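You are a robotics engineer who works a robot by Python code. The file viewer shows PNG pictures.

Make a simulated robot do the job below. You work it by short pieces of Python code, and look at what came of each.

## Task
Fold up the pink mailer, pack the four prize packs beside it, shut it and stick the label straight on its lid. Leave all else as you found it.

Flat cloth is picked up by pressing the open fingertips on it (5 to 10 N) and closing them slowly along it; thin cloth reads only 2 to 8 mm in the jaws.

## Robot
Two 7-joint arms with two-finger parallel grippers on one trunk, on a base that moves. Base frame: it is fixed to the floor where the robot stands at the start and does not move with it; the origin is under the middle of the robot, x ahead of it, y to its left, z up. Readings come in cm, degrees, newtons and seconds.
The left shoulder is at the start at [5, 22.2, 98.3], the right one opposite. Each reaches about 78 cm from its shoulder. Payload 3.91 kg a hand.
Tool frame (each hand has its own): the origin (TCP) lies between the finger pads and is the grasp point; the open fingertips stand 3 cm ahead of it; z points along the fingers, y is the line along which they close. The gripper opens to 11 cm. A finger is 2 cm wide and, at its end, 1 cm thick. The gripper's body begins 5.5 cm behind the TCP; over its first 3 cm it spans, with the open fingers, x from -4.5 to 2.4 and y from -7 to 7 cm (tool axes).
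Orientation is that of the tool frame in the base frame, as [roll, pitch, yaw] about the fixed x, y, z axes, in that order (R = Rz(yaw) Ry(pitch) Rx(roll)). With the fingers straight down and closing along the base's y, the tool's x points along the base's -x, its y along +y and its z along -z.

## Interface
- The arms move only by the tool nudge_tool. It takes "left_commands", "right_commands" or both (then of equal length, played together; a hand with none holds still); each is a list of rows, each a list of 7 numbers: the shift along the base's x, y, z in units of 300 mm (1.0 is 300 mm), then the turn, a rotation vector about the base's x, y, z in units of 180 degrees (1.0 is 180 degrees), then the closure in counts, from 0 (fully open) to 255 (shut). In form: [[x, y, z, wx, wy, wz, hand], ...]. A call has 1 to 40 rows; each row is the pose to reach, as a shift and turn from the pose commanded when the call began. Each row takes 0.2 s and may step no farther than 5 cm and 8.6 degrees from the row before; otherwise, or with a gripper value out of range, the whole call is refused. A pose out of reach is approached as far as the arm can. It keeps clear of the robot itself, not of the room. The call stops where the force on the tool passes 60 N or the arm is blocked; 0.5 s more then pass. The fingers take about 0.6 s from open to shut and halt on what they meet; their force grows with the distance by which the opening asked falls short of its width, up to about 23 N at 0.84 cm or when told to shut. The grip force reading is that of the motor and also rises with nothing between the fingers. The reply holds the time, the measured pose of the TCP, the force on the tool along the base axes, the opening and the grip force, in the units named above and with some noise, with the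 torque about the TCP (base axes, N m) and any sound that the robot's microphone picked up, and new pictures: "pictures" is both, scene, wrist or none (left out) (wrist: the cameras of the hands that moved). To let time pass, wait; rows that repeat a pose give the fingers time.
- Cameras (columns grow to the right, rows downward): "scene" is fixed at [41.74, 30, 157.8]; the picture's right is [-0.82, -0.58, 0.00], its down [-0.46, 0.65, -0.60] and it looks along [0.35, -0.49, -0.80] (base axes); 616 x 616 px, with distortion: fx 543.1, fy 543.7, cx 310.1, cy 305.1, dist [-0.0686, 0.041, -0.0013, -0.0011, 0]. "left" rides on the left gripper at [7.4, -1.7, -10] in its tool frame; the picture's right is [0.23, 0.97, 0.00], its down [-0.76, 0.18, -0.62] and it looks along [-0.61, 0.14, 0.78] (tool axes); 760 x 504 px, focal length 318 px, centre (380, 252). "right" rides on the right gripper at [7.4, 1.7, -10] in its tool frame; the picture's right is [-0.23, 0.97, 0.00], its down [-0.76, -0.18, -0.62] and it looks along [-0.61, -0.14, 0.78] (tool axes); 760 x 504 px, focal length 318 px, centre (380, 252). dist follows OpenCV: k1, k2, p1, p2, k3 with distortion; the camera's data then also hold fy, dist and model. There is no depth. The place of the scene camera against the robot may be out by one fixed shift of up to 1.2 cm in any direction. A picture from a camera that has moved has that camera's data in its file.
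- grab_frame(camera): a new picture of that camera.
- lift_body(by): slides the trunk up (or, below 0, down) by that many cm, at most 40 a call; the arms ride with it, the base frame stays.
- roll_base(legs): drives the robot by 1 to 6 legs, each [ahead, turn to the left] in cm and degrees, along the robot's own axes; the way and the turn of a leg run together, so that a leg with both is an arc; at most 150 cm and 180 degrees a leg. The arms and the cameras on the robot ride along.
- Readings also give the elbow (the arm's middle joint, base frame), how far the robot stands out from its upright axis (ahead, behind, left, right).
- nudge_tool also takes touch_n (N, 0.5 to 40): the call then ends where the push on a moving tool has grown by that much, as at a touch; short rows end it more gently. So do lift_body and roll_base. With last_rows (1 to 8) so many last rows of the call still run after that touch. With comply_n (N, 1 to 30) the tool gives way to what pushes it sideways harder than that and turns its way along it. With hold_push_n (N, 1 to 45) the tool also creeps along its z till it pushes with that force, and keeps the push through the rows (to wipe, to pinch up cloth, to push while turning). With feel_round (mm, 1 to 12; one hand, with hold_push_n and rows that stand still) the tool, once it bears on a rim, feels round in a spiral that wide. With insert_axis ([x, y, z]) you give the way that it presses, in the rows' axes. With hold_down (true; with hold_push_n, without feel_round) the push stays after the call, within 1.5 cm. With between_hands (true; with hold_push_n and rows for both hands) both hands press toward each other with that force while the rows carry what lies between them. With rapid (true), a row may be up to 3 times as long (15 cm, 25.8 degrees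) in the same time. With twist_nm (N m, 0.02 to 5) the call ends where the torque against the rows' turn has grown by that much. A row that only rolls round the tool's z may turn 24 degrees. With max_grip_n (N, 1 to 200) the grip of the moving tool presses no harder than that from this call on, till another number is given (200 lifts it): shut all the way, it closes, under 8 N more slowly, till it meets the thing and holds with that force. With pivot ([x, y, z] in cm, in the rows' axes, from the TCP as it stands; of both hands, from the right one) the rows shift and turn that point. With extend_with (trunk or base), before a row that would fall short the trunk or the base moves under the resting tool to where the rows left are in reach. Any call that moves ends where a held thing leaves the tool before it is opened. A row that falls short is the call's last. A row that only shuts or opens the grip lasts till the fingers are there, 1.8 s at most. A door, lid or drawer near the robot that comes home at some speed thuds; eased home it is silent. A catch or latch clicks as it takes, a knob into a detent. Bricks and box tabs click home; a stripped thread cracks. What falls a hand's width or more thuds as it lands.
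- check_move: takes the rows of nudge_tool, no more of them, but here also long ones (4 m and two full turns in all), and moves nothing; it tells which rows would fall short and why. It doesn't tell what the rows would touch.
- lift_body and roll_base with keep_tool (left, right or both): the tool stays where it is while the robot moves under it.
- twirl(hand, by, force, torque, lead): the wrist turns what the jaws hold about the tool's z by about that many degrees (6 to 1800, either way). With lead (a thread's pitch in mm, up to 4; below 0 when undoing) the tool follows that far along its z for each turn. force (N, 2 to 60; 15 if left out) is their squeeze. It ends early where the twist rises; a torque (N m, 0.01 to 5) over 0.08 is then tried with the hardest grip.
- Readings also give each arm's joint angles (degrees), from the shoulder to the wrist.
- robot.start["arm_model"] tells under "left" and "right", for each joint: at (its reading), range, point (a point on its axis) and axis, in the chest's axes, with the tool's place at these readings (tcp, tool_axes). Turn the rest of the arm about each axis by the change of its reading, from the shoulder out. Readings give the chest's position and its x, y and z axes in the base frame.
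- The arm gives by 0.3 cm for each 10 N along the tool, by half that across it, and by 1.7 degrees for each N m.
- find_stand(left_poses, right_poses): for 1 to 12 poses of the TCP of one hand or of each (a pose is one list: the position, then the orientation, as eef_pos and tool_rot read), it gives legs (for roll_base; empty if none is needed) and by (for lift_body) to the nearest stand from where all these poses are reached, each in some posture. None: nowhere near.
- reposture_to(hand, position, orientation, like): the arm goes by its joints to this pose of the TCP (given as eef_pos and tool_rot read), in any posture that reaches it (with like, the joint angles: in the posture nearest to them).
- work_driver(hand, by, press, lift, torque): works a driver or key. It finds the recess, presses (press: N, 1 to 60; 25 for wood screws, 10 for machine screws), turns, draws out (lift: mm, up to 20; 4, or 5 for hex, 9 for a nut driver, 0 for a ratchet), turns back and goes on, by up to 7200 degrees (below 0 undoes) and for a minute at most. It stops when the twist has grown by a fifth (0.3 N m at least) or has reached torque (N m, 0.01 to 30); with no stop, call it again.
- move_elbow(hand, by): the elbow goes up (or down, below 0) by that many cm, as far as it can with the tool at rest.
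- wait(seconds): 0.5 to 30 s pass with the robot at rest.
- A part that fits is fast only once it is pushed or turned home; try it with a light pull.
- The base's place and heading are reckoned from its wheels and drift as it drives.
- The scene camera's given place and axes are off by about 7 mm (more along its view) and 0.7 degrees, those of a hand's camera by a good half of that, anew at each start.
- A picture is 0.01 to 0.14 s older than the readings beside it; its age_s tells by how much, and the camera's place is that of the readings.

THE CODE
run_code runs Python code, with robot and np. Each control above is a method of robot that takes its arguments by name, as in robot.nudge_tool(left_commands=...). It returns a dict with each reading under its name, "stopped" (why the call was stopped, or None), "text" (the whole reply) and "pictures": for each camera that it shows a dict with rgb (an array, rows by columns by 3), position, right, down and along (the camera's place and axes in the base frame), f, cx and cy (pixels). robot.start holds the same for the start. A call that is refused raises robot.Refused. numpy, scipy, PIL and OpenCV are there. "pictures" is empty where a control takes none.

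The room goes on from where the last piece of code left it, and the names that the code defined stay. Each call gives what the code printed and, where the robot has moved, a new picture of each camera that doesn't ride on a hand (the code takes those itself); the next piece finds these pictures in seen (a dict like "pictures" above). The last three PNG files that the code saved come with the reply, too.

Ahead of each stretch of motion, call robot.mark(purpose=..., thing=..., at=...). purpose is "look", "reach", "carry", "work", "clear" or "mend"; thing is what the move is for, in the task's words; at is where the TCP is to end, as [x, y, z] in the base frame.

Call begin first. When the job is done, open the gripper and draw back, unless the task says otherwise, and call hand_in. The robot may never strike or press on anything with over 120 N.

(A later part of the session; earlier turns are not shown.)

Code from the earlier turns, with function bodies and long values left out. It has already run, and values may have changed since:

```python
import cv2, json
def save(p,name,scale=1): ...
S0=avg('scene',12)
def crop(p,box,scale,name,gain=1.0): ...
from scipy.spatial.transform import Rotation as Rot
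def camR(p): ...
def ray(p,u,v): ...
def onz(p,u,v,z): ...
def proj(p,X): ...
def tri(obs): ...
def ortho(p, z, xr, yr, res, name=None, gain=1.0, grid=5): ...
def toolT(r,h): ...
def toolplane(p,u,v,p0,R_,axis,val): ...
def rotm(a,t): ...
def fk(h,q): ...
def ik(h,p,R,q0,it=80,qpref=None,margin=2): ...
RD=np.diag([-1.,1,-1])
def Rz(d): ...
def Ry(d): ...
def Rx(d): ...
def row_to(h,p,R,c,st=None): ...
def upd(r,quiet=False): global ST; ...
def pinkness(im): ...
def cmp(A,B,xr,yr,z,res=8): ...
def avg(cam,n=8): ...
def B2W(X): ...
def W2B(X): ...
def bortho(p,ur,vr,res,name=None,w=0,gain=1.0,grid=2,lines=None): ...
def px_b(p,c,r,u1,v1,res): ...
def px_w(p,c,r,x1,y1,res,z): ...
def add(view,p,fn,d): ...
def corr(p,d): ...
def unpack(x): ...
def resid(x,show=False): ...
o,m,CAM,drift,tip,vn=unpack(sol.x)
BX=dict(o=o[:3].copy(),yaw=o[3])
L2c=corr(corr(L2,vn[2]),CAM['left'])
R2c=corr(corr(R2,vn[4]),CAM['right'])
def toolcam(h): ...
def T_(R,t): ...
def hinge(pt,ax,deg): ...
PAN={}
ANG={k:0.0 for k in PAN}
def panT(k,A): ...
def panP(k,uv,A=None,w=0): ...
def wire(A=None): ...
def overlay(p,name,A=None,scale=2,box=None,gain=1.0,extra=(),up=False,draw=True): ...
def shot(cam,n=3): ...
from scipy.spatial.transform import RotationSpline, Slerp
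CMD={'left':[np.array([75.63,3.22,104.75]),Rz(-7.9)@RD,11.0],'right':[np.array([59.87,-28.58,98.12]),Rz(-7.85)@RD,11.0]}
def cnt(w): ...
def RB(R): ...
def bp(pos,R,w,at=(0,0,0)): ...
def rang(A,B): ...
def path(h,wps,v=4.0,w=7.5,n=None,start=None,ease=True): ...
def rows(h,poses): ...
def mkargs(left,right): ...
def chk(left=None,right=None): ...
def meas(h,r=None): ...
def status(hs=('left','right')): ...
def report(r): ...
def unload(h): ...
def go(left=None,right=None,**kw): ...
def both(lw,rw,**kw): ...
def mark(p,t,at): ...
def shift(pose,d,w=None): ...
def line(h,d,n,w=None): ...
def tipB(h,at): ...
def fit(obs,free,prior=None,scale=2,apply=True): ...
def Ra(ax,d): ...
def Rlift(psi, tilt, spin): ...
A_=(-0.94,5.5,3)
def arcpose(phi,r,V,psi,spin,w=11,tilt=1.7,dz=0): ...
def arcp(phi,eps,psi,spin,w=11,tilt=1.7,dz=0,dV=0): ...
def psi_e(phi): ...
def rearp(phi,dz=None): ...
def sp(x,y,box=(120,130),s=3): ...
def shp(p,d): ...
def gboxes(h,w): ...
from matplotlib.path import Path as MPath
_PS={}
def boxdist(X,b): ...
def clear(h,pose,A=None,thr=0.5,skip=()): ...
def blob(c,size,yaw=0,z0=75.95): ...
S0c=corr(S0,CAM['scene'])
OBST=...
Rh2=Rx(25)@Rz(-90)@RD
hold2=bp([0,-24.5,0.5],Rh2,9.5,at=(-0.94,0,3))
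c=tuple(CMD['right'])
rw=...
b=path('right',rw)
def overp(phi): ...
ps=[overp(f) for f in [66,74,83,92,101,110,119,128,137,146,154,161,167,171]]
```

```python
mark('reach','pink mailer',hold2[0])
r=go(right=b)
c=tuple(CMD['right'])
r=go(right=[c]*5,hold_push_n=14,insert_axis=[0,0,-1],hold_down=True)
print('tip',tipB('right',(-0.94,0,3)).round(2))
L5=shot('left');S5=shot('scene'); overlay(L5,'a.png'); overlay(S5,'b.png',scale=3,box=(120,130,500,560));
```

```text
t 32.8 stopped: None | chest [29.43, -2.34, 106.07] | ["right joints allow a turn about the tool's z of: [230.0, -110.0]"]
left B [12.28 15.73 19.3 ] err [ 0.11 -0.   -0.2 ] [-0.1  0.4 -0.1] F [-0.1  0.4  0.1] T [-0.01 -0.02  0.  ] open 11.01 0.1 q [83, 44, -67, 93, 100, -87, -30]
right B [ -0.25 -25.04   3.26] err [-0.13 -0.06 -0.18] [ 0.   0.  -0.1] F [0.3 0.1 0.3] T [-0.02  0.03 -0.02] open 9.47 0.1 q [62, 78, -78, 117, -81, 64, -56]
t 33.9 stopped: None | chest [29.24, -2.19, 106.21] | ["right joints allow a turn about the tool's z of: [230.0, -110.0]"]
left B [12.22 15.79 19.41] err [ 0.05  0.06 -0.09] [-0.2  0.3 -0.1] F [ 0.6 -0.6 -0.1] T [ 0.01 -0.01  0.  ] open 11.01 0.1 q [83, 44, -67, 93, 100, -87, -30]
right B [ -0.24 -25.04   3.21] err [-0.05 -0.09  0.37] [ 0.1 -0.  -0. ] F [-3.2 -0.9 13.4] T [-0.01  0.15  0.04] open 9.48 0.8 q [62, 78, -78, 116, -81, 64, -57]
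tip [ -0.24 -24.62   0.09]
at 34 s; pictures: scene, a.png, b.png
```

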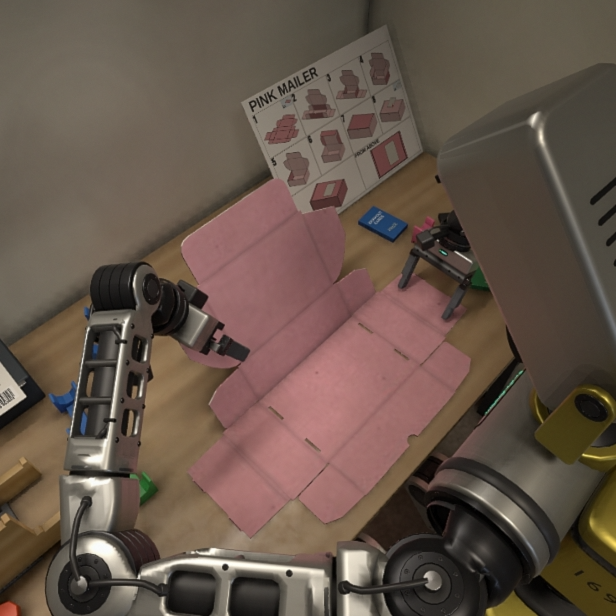

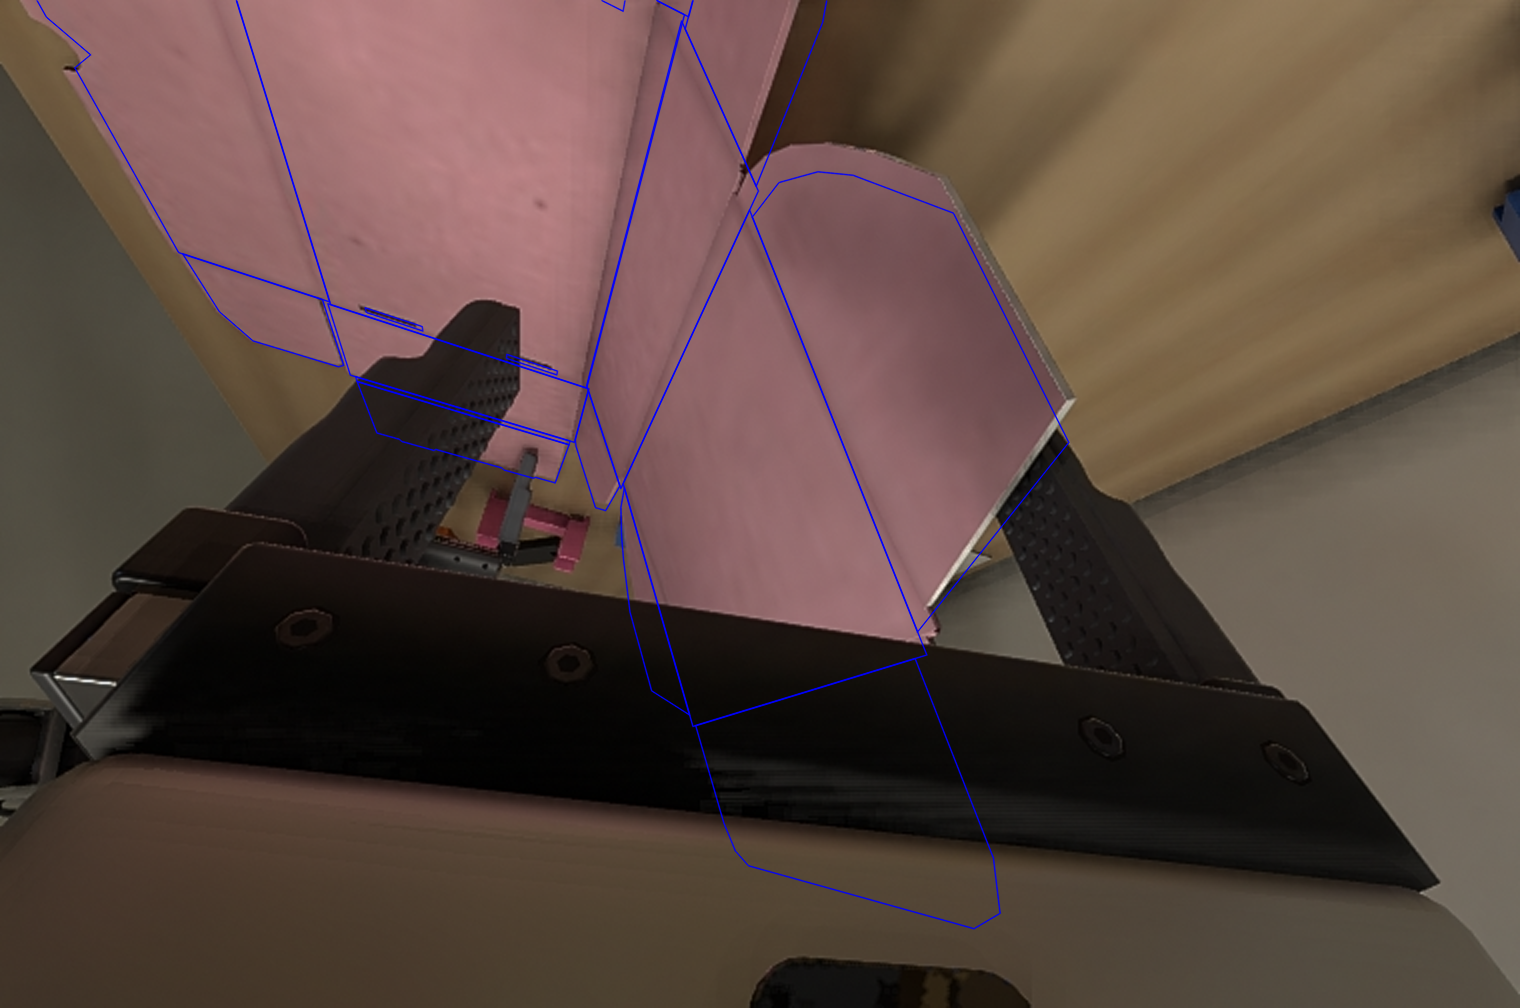

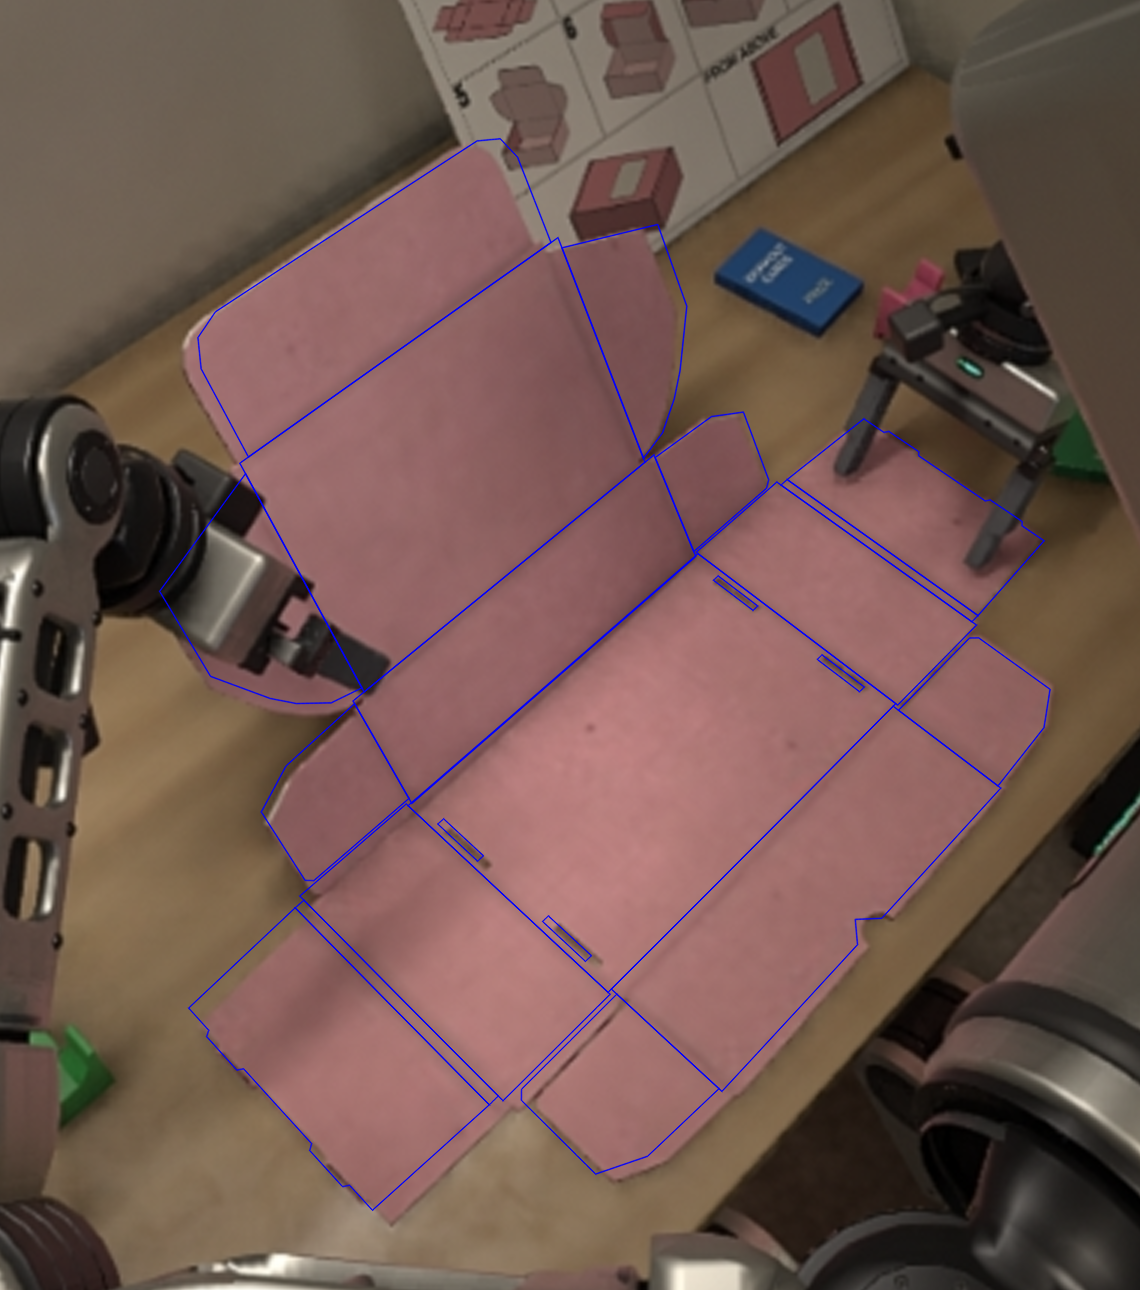

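```python
obs=[(S5,'inL',(-7.3,28.41),sp(391,1223),3),(S5,'inL',(7.3,28.41),sp(205,1024),3),(S5,'efL',(-13.9,19.5),sp(617,1181),3),(S5,'efR',(-13.9,-19.5),sp(1051,692),3),(S5,'inR',(7.3,-28.41),sp(866,420),3),(S5,'base',(-4.17,11.7),sp(577,944),3),(S5,'base',(4.17,11.7),sp(468,848),3)]
fit(obs,['u','v','yaw'])
obs=[(L5,'dustL',(28.07,18.08),(1069,398)),(L5,'dustL',(22.5,18.1),(941,178)),(L5,'dustL',(30.4,11.25),(927,606)),(L5,'dustL',(15.95,11.25),(736,193)),(L5,'erL',(15.45,12.05),(741,168))]
fit(obs,['rear','lid','dustL'])
print(BX, tipB('left',A_), W2B(CMD['left'][0]+CMD['left'][1]@np.array(A_)), panP('dustL',(29.33,14.4)))
fs=[62,68,75,83,92,101,110,119,128,137,146,154,161,167,171]
ps=[overp(f) for f in fs]
for f,q in zip(fs,ps):
    A=dict(ANG,rear=f-3,lid=4,dustL=4); print(f,W2B(q[0]).round(1),clear('left',q,A),'|',clear('right',tuple(CMD['right']),A,skip=('table','inR')))
ps=path('left',ps,v=3.2,n=17)
print(len(ps)); chk(ps)
overlay(L5,'a.png');
```

```text
fit {'u': -0.6, 'v': -0.1, 'yaw': 1.06} res [0.0, -0.0, -1.3, -0.4, -0.9, 0.4, 1.8, -1.5, -0.7, -0.2, 0.7, 0.7, 0.7, 0.3]
fit {'rear': 58.18, 'lid': 0.8, 'dustL': 2.52} res [0.4, 8.5, 0.1, 5.8, 0.3, 2.6, 0.8, 5.5, -0.5, 2.3]
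{'o': array([64.31143917, -8.50185987, 76.08033797]), 'yaw': np.float64(-7.32911251165803)} [18.80131055 14.39748807 16.90637541] [18.76803413 14.36551267 17.01103486] [[18.85085747 14.39475499 18.39845373]]
62 [12.2 15.7 19.5] f+/dustL:0.1 | 
68 [10.2 15.9 20.4] f+/dustL:0.1 | 
75 [ 7.8 16.2 21.2] f+/dustL:0.2 | 
83 [ 5.  16.4 21.8] f+/dustL:0.2 | 
92 [ 1.9 16.7 21.8] f+/dustL:0.1 | 
101 [-0.5 16.7 21.3] f+/dustL:0.1 | 
110 [-2.8 16.7 20.4] f+/dustL:0.1 | 
119 [-4.7 16.6 19.2] f+/dustL:0.0 | 
128 [-6.4 16.6 17.6] f+/dustL:0.1 | 
137 [-7.9 16.5 15.7] f+/dustL:0.2 | 
146 [-9.2 16.5 13.6] f+/dustL:0.2 | 
154 [-10.   16.4  11.6] f+/dustL:0.3 | 
161 [-10.5  16.4   9.6] f+/dustL:0.3 | 
167 [-10.9  16.3   8. ] f+/dustL:0.3 | 
171 [-11.   16.3   6.8] f+/dustL:0.3 | 
17
check: every row is in reach
at 34 s; pictures: scene, a.png
```

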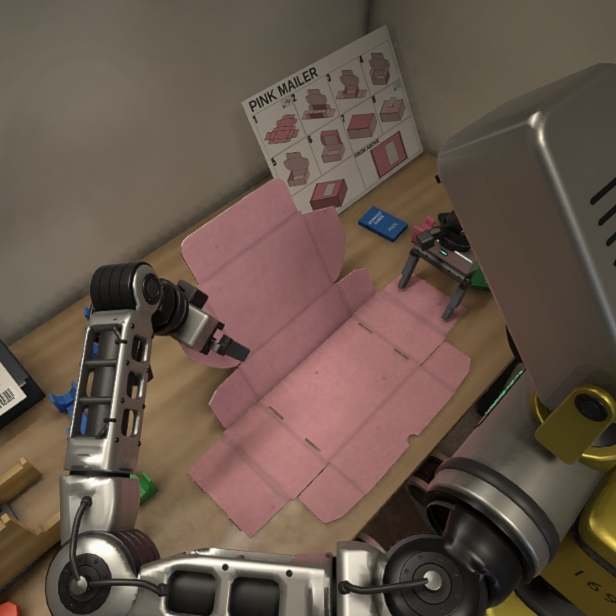

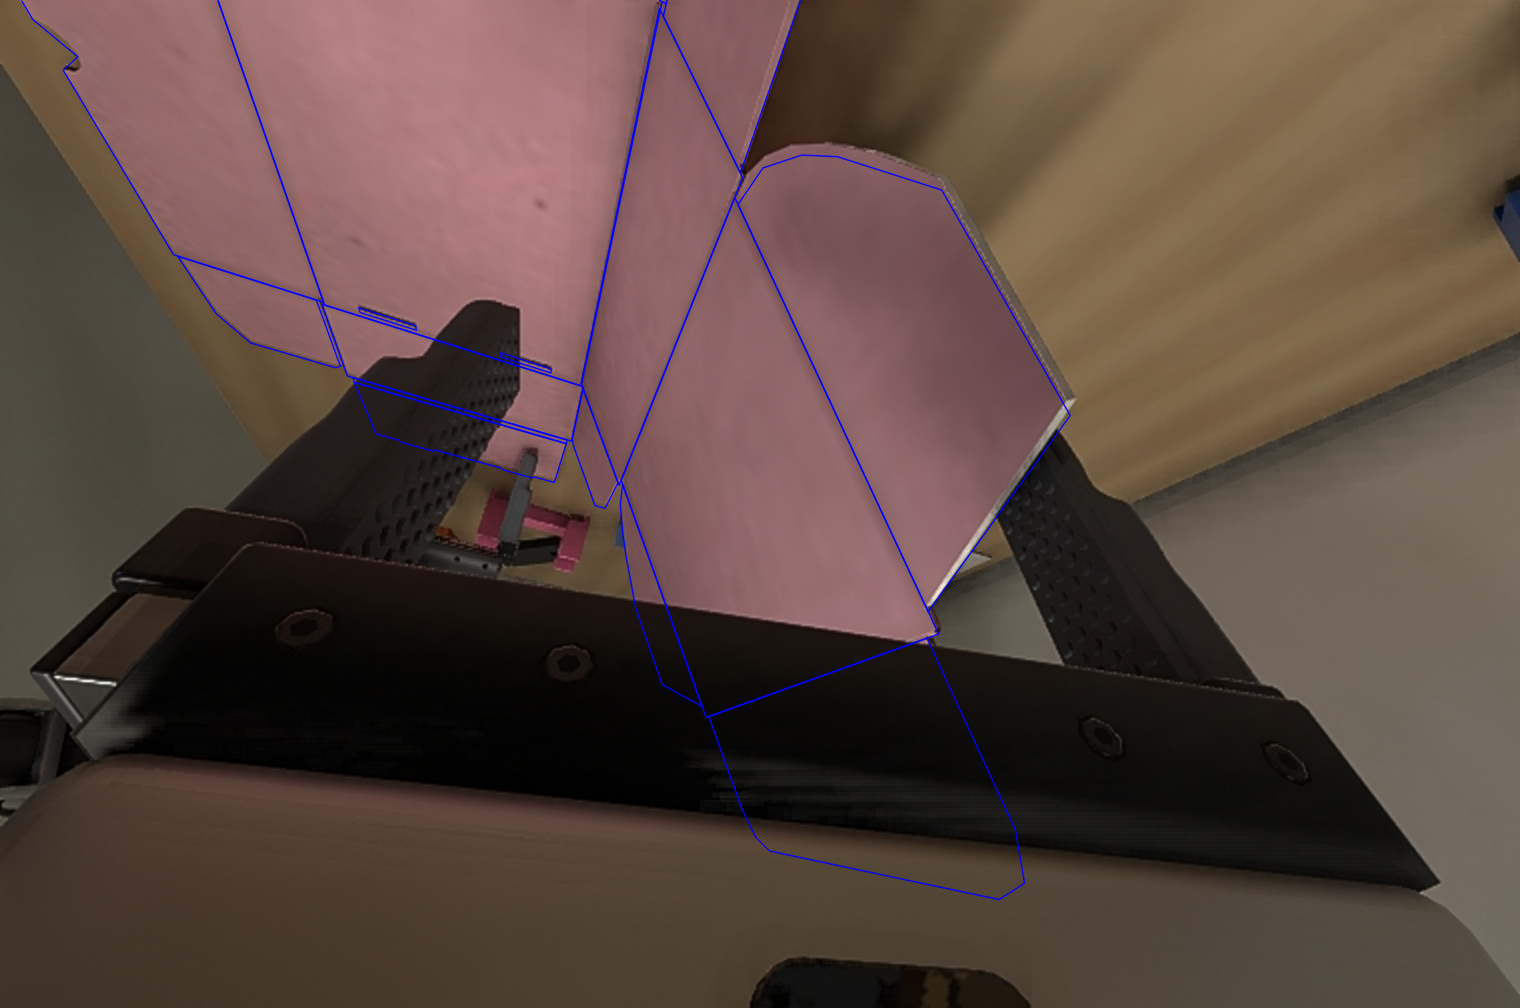

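```python
mark('work','pink mailer rear wall and lid',overp(171)[0])
ps=path('left',[overp(f) for f in fs[:10]],v=3.2)
r=go(left=ps)
ANG.update(rear=134,lid=4,dustL=4)
L5=shot('left');S5=shot('scene'); overlay(L5,'a.png'); overlay(S5,'b.png',scale=3,box=(120,130,500,560));
```

```text
t 36.2 stopped: None | chest [29.34, -2.09, 106.24] | ["left joints allow a turn about the tool's z of: [160.0, -190.0]"]
left B [-7.96 16.62 15.51] err [-0.01  0.1  -0.18] [ 0.1 -0.2 -0.2] F [0.5 1.1 0.8] T [ 0.04 -0.02 -0.01] open 6.56 0.1 q [74, 63, -66, 136, 108, -85, -15]
right B [ -0.1  -24.93   3.21] err [-0.05 -0.08  0.37] [-0.  -0.1  0. ] F [-2.1 -1.7 14.2] T [0.01 0.17 0.04] open 9.48 0.3 q [62, 78, -78, 116, -81, 63, -57]
at 36 s; pictures: scene, a.png, b.png
```

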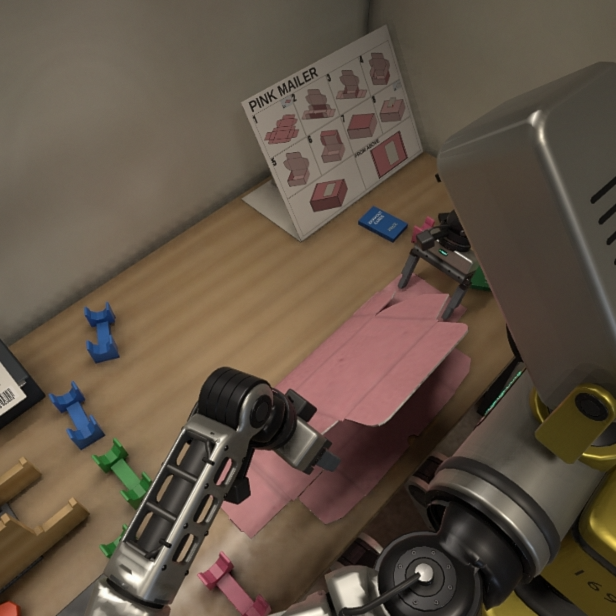

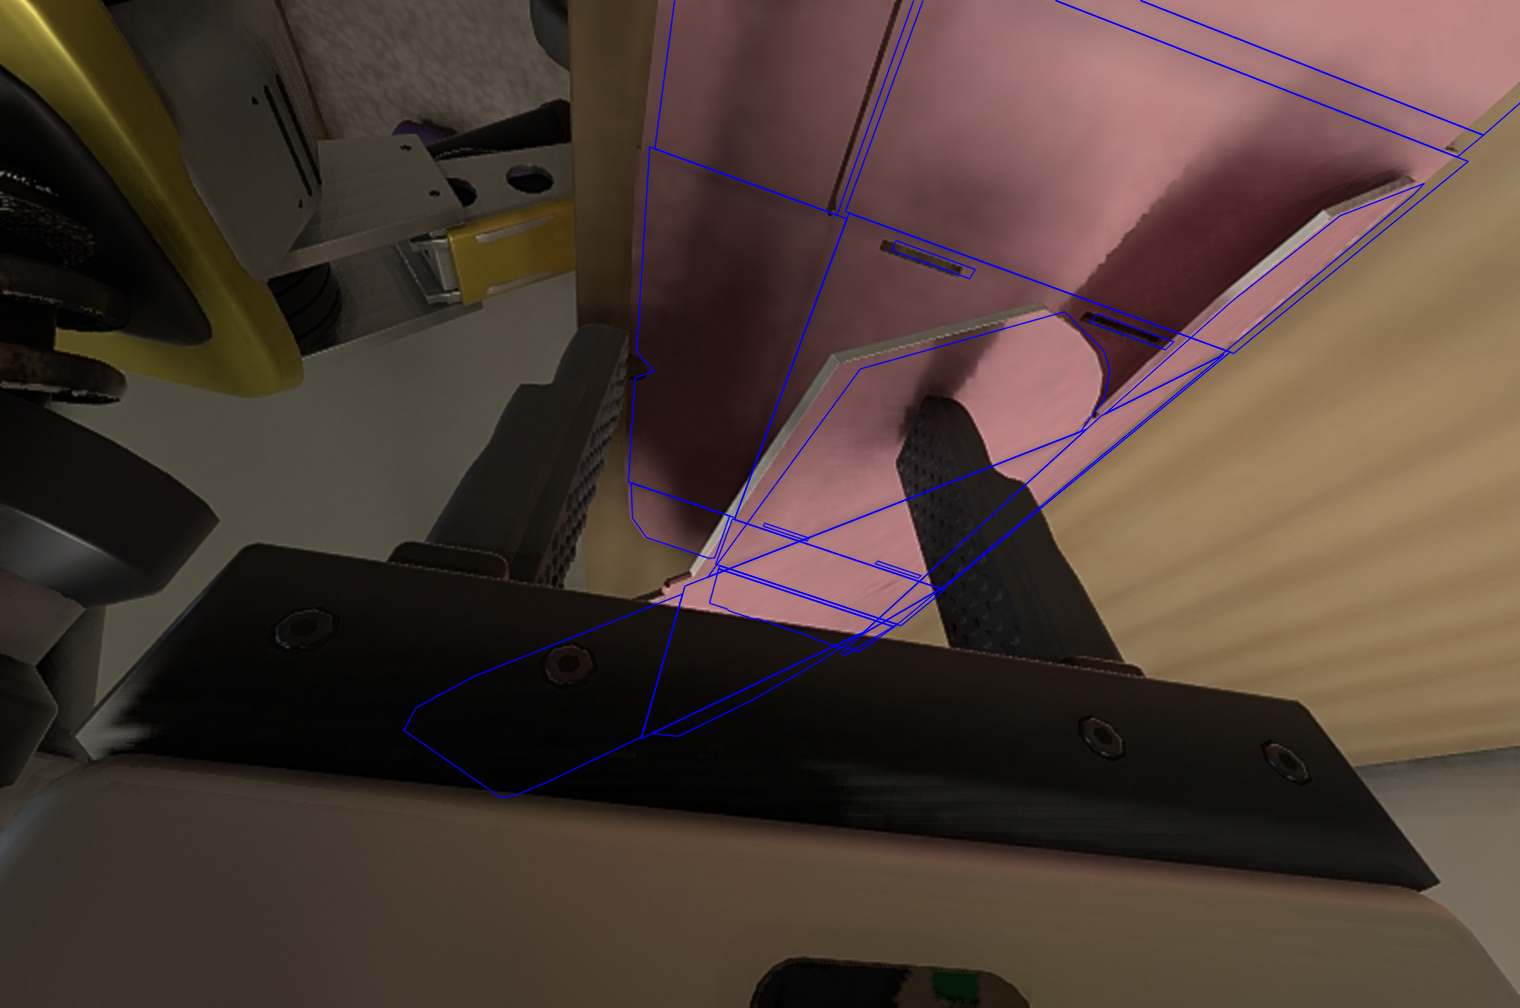

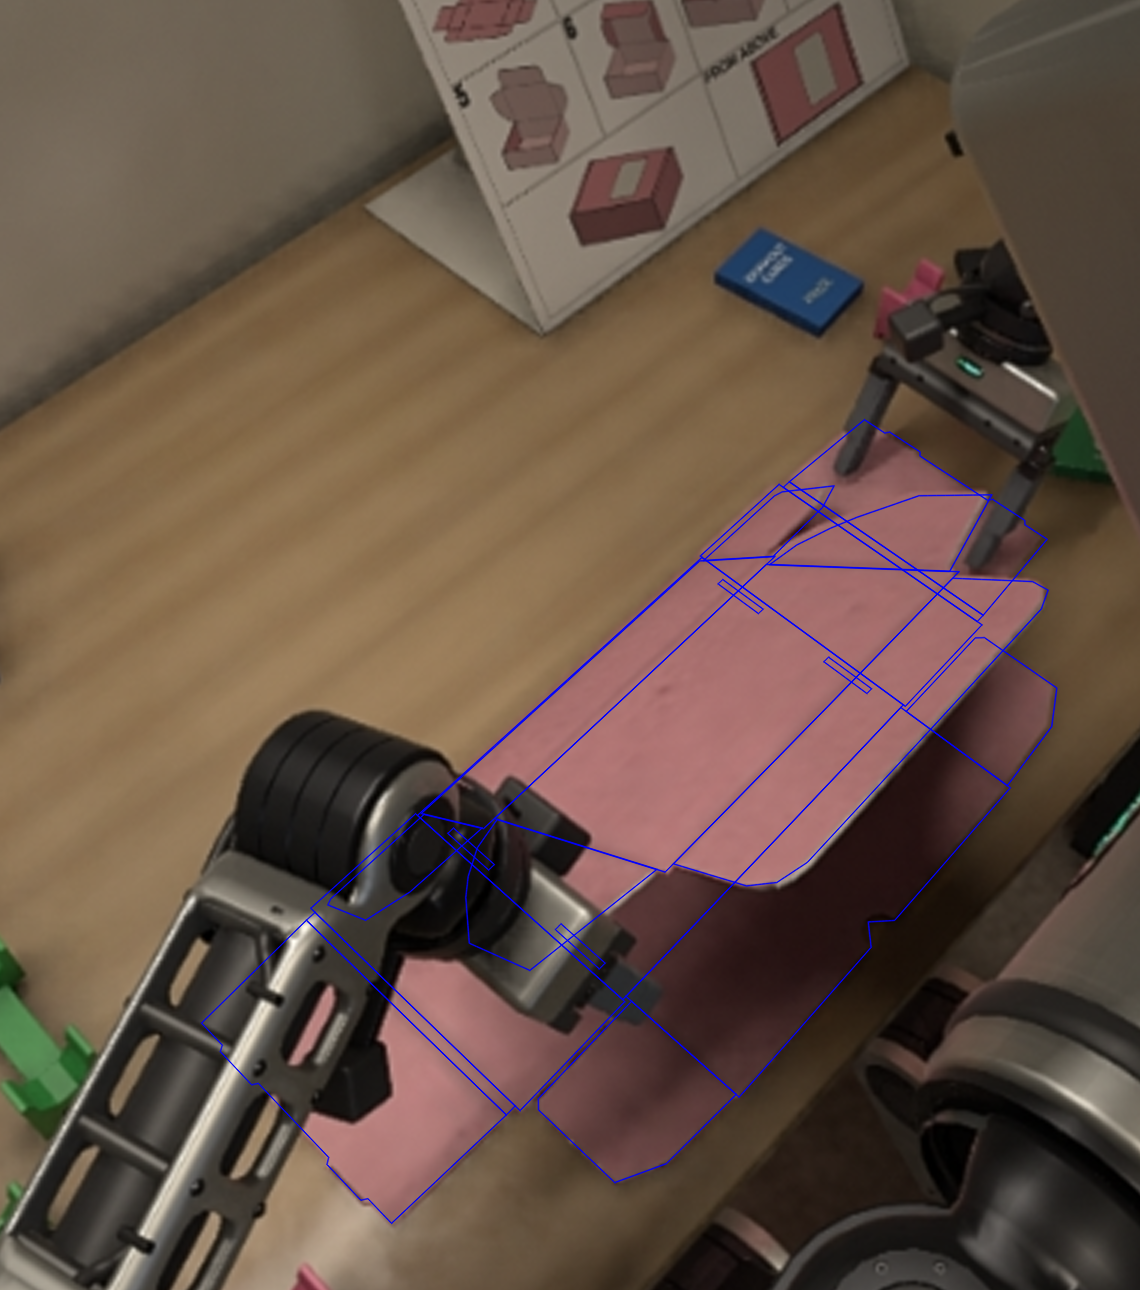

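```python
ps=path('left',[overp(f) for f in [146,154,161,167,171,174]],v=2.6)
r=go(left=ps)
ANG.update(rear=171,lid=4,dustL=4)
L5=shot('left');S5=shot('scene'); overlay(L5,'a.png'); overlay(S5,'b.png',scale=3,box=(120,180,520,600));
```

```text
t 37.9 stopped: None | chest [29.33, -2.25, 106.42] | ["left joints allow a turn about the tool's z of: [150.0, -180.0]"]
left B [-10.92  16.33   5.83] err [ 0.12  0.06 -0.14] [-0.1 -0.1  0.1] F [0.6 1.4 1.6] T [ 0.01 -0.16  0.05] open 4.99 0.2 q [63, 60, -78, 135, 95, -81, -15]
right B [ -0.1  -24.9    3.21] err [-0.05 -0.05  0.37] [ 0.1 -0.1  0.5] F [-1.8 -0.3 13.7] T [0.01 0.22 0.32] open 9.42 0.7 q [62, 77, -78, 116, -81, 64, -58]
at 38 s; pictures: scene, a.png, b.png
```

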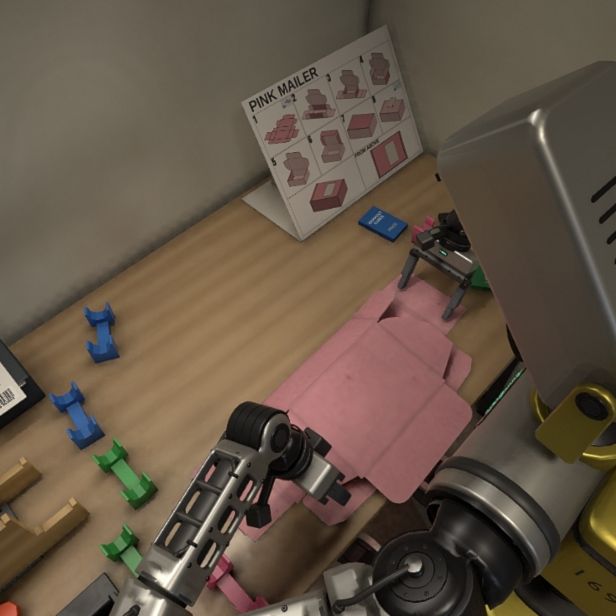

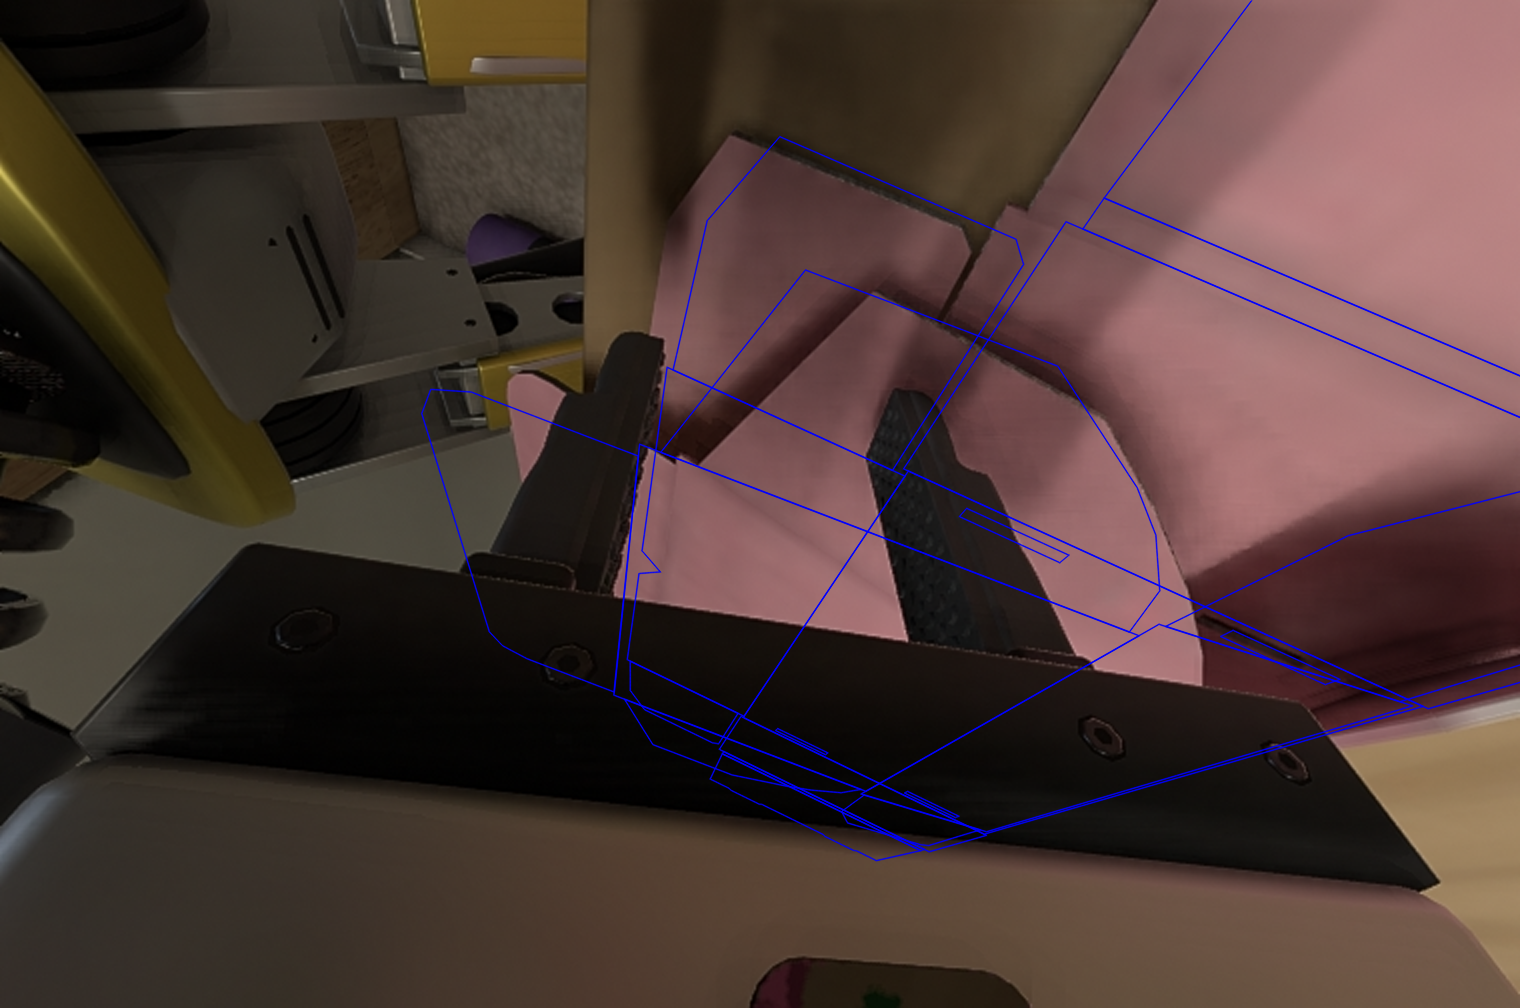

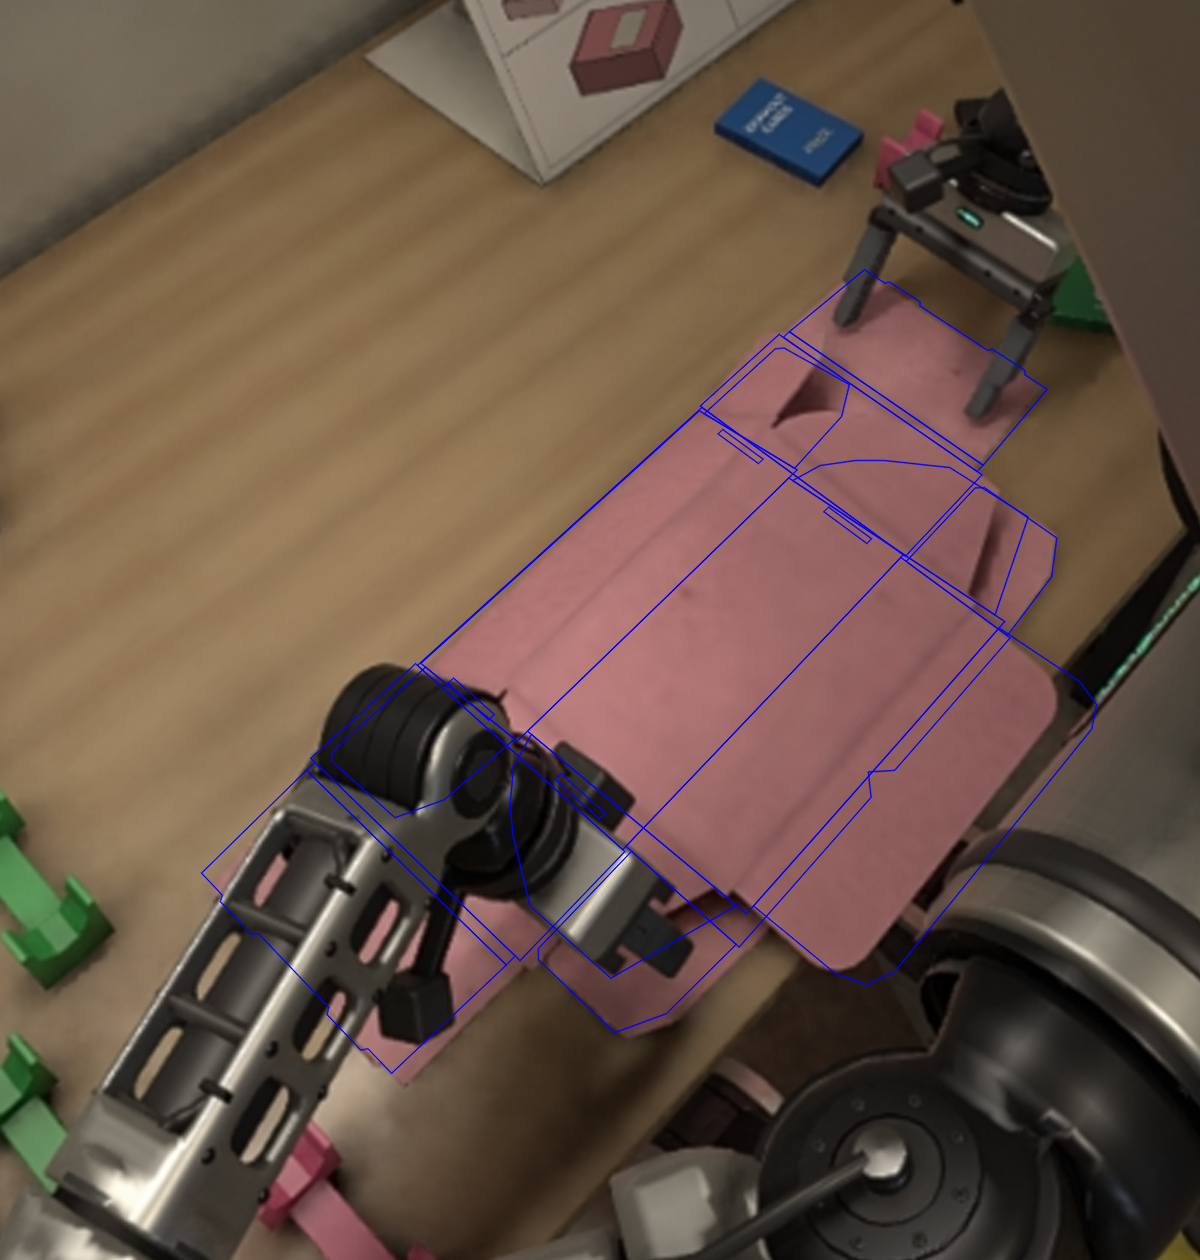

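```python
s2=lambda x,y: sp(x,y,(120,180))
obs=[(S5,'inL',(-7.3,28.41),s2(404,1084),3),(S5,'inR',(7.3,-28.41),s2(866,270),3),(S5,'efR',(-13.9,-19.5),s2(1056,540),3),(S5,'efL',(-13.9,19.5),s2(629,1037),3),
(S5,'dustR',(15.95,-11.25),s2(773,428),3),(S5,'dustL',(15.95,11.25),s2(506,691),3),(S5,'dustR',(28.07,-18.08),s2(997,490),3),(S5,'dustR',(30.4,-11.25),s2(972,592),3),(S5,'dustL',(30.4,11.25),s2(717,888),3),(S5,'erR',(13.9,-19.5),s2(828,336),3),
(L5,'efL',(-13.9,19.5),(730,134)),(L5,'outL',(-8,20.17),(1008,206)),(L5,'dustL',(28.07,18.08),(876,291)),(L5,'dustL',(22.5,18.1),(1102,414))]
ANG.update(rear=140,lid=50)
fit(obs,['u','v','yaw','rear','lid','dustL'])
overlay(S5,'b.png',scale=3,box=(120,180,520,600));
```

```text
fit {'u': -0.47, 'v': 0.08, 'yaw': 1.72, 'rear': 138.98, 'lid': 51.38, 'dustL': 21.59} res [2.6, 2.0, -3.1, -0.3, 0.6, -2.3, 1.9, 1.6, 0.6, 0.4, 2.5, 0.4, 1.9, -0.4, -0.7, -0.2, 1.6, -1.1, 2.0, 2.4, 0.0, -0.4, 0.7, 0.5, 0.0, 0.3, 1.1, -0.2]
at 38 s; pictures: b.png
```

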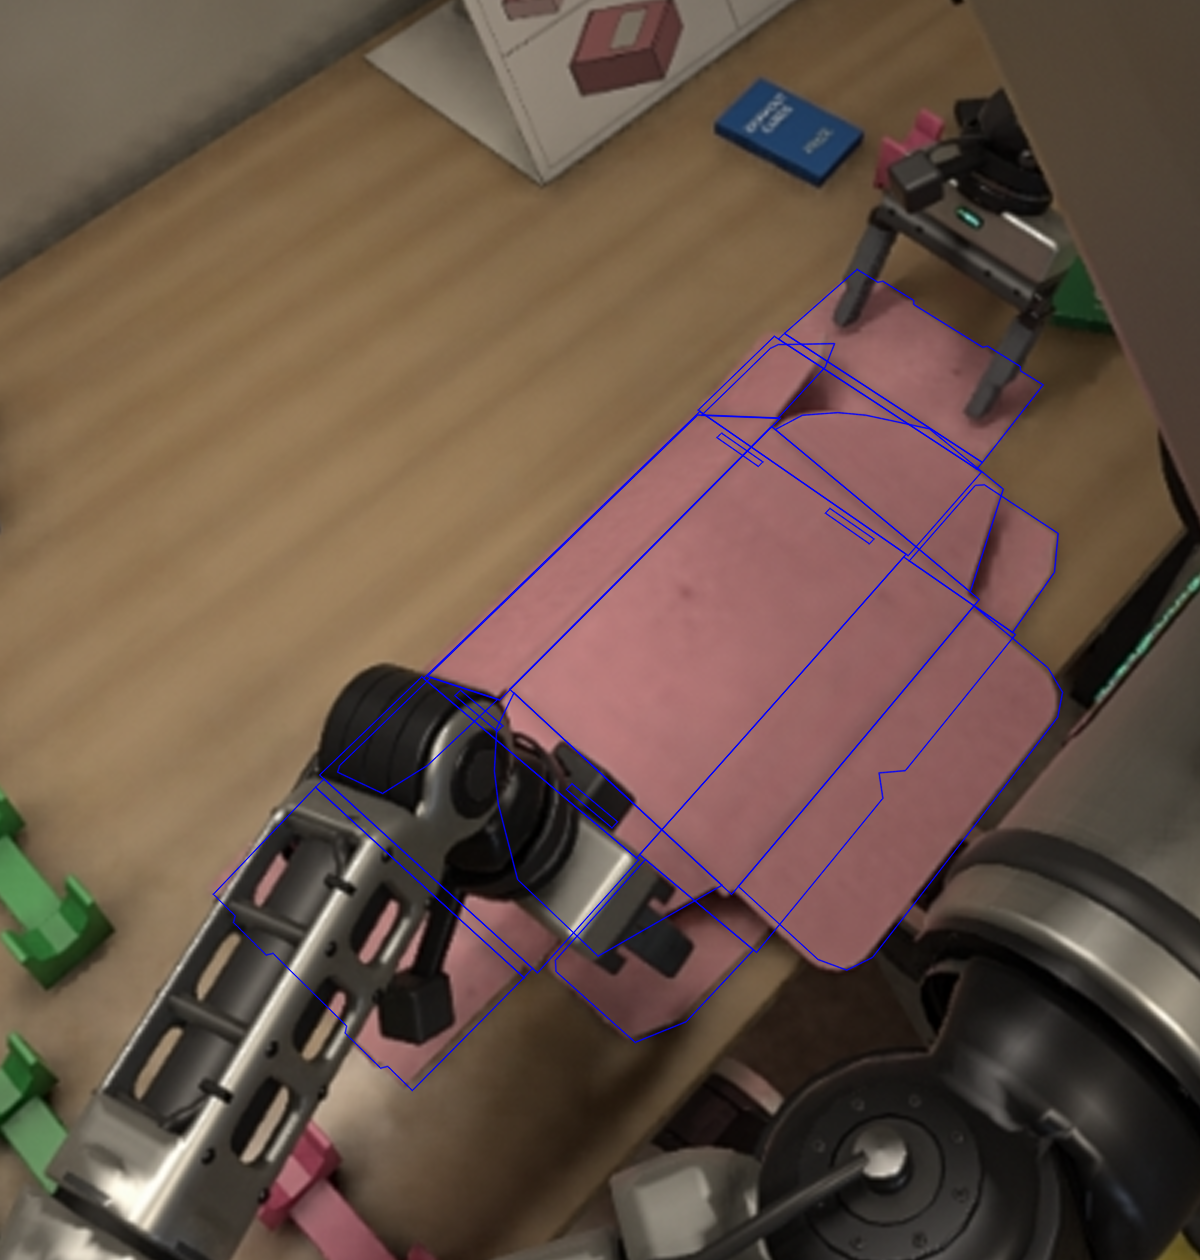

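```python
r=robot.wait(seconds=2.0); report(r); status()
mark('clear','pink mailer rear wall and lid',overp(80)[0])
ps=path('left',[overp(f) for f in [167,160,150,137,124,110,96,86,78]],v=3.6)
if chk(ps):
    r=go(left=ps)
    ANG.update(rear=70,lid=15,dustL=8)
    L5=shot('left');S5=shot('scene'); overlay(L5,'a.png'); overlay(S5,'b.png',scale=3,box=(120,130,500,560));
```

```text
t 40.1 stopped: None | chest [29.33, -2.23, 106.41] | []
left B [-10.1   16.49   5.74] err [-0.02 -0.01 -0.23] [-0.1  0.1  0. ] F [1.  2.1 2.2] T [ 0.12 -0.03  0.05] open 4.99 0.0 q [63, 60, -78, 135, 95, -81, -15]
right B [ -0.37 -24.99   3.21] err [-0.05 -0.05  0.37] [ 0.1 -0.1  0.5] F [-2.6  0.1 13. ] T [0.03 0.18 0.34] open 9.42 0.4 q [62, 77, -78, 116, -81, 64, -58]
check: every row is in reach
t 42.5 stopped: None | chest [29.33, -2.28, 105.79] | ["left joints allow a turn about the tool's z of: [150.0, -200.0]"]
left B [ 6.74 16.22 21.57] err [-0.03 -0.03  0.08] [-0.1  0.3 -0.2] F [ 0.1  1.1 -0.7] T [0.02 0.   0.01] open 10.84 0.0 q [85, 52, -66, 109, 106, -88, -24]
right B [ -0.37 -24.99   3.21] err [-0.05 -0.05  0.37] [0.  0.  0.5] F [-2.5 -0.7 11.9] T [0.02 0.21 0.32] open 9.42 0.8 q [62, 78, -78, 117, -81, 64, -57]
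at 42 s; pictures: scene, a.png, b.png
```

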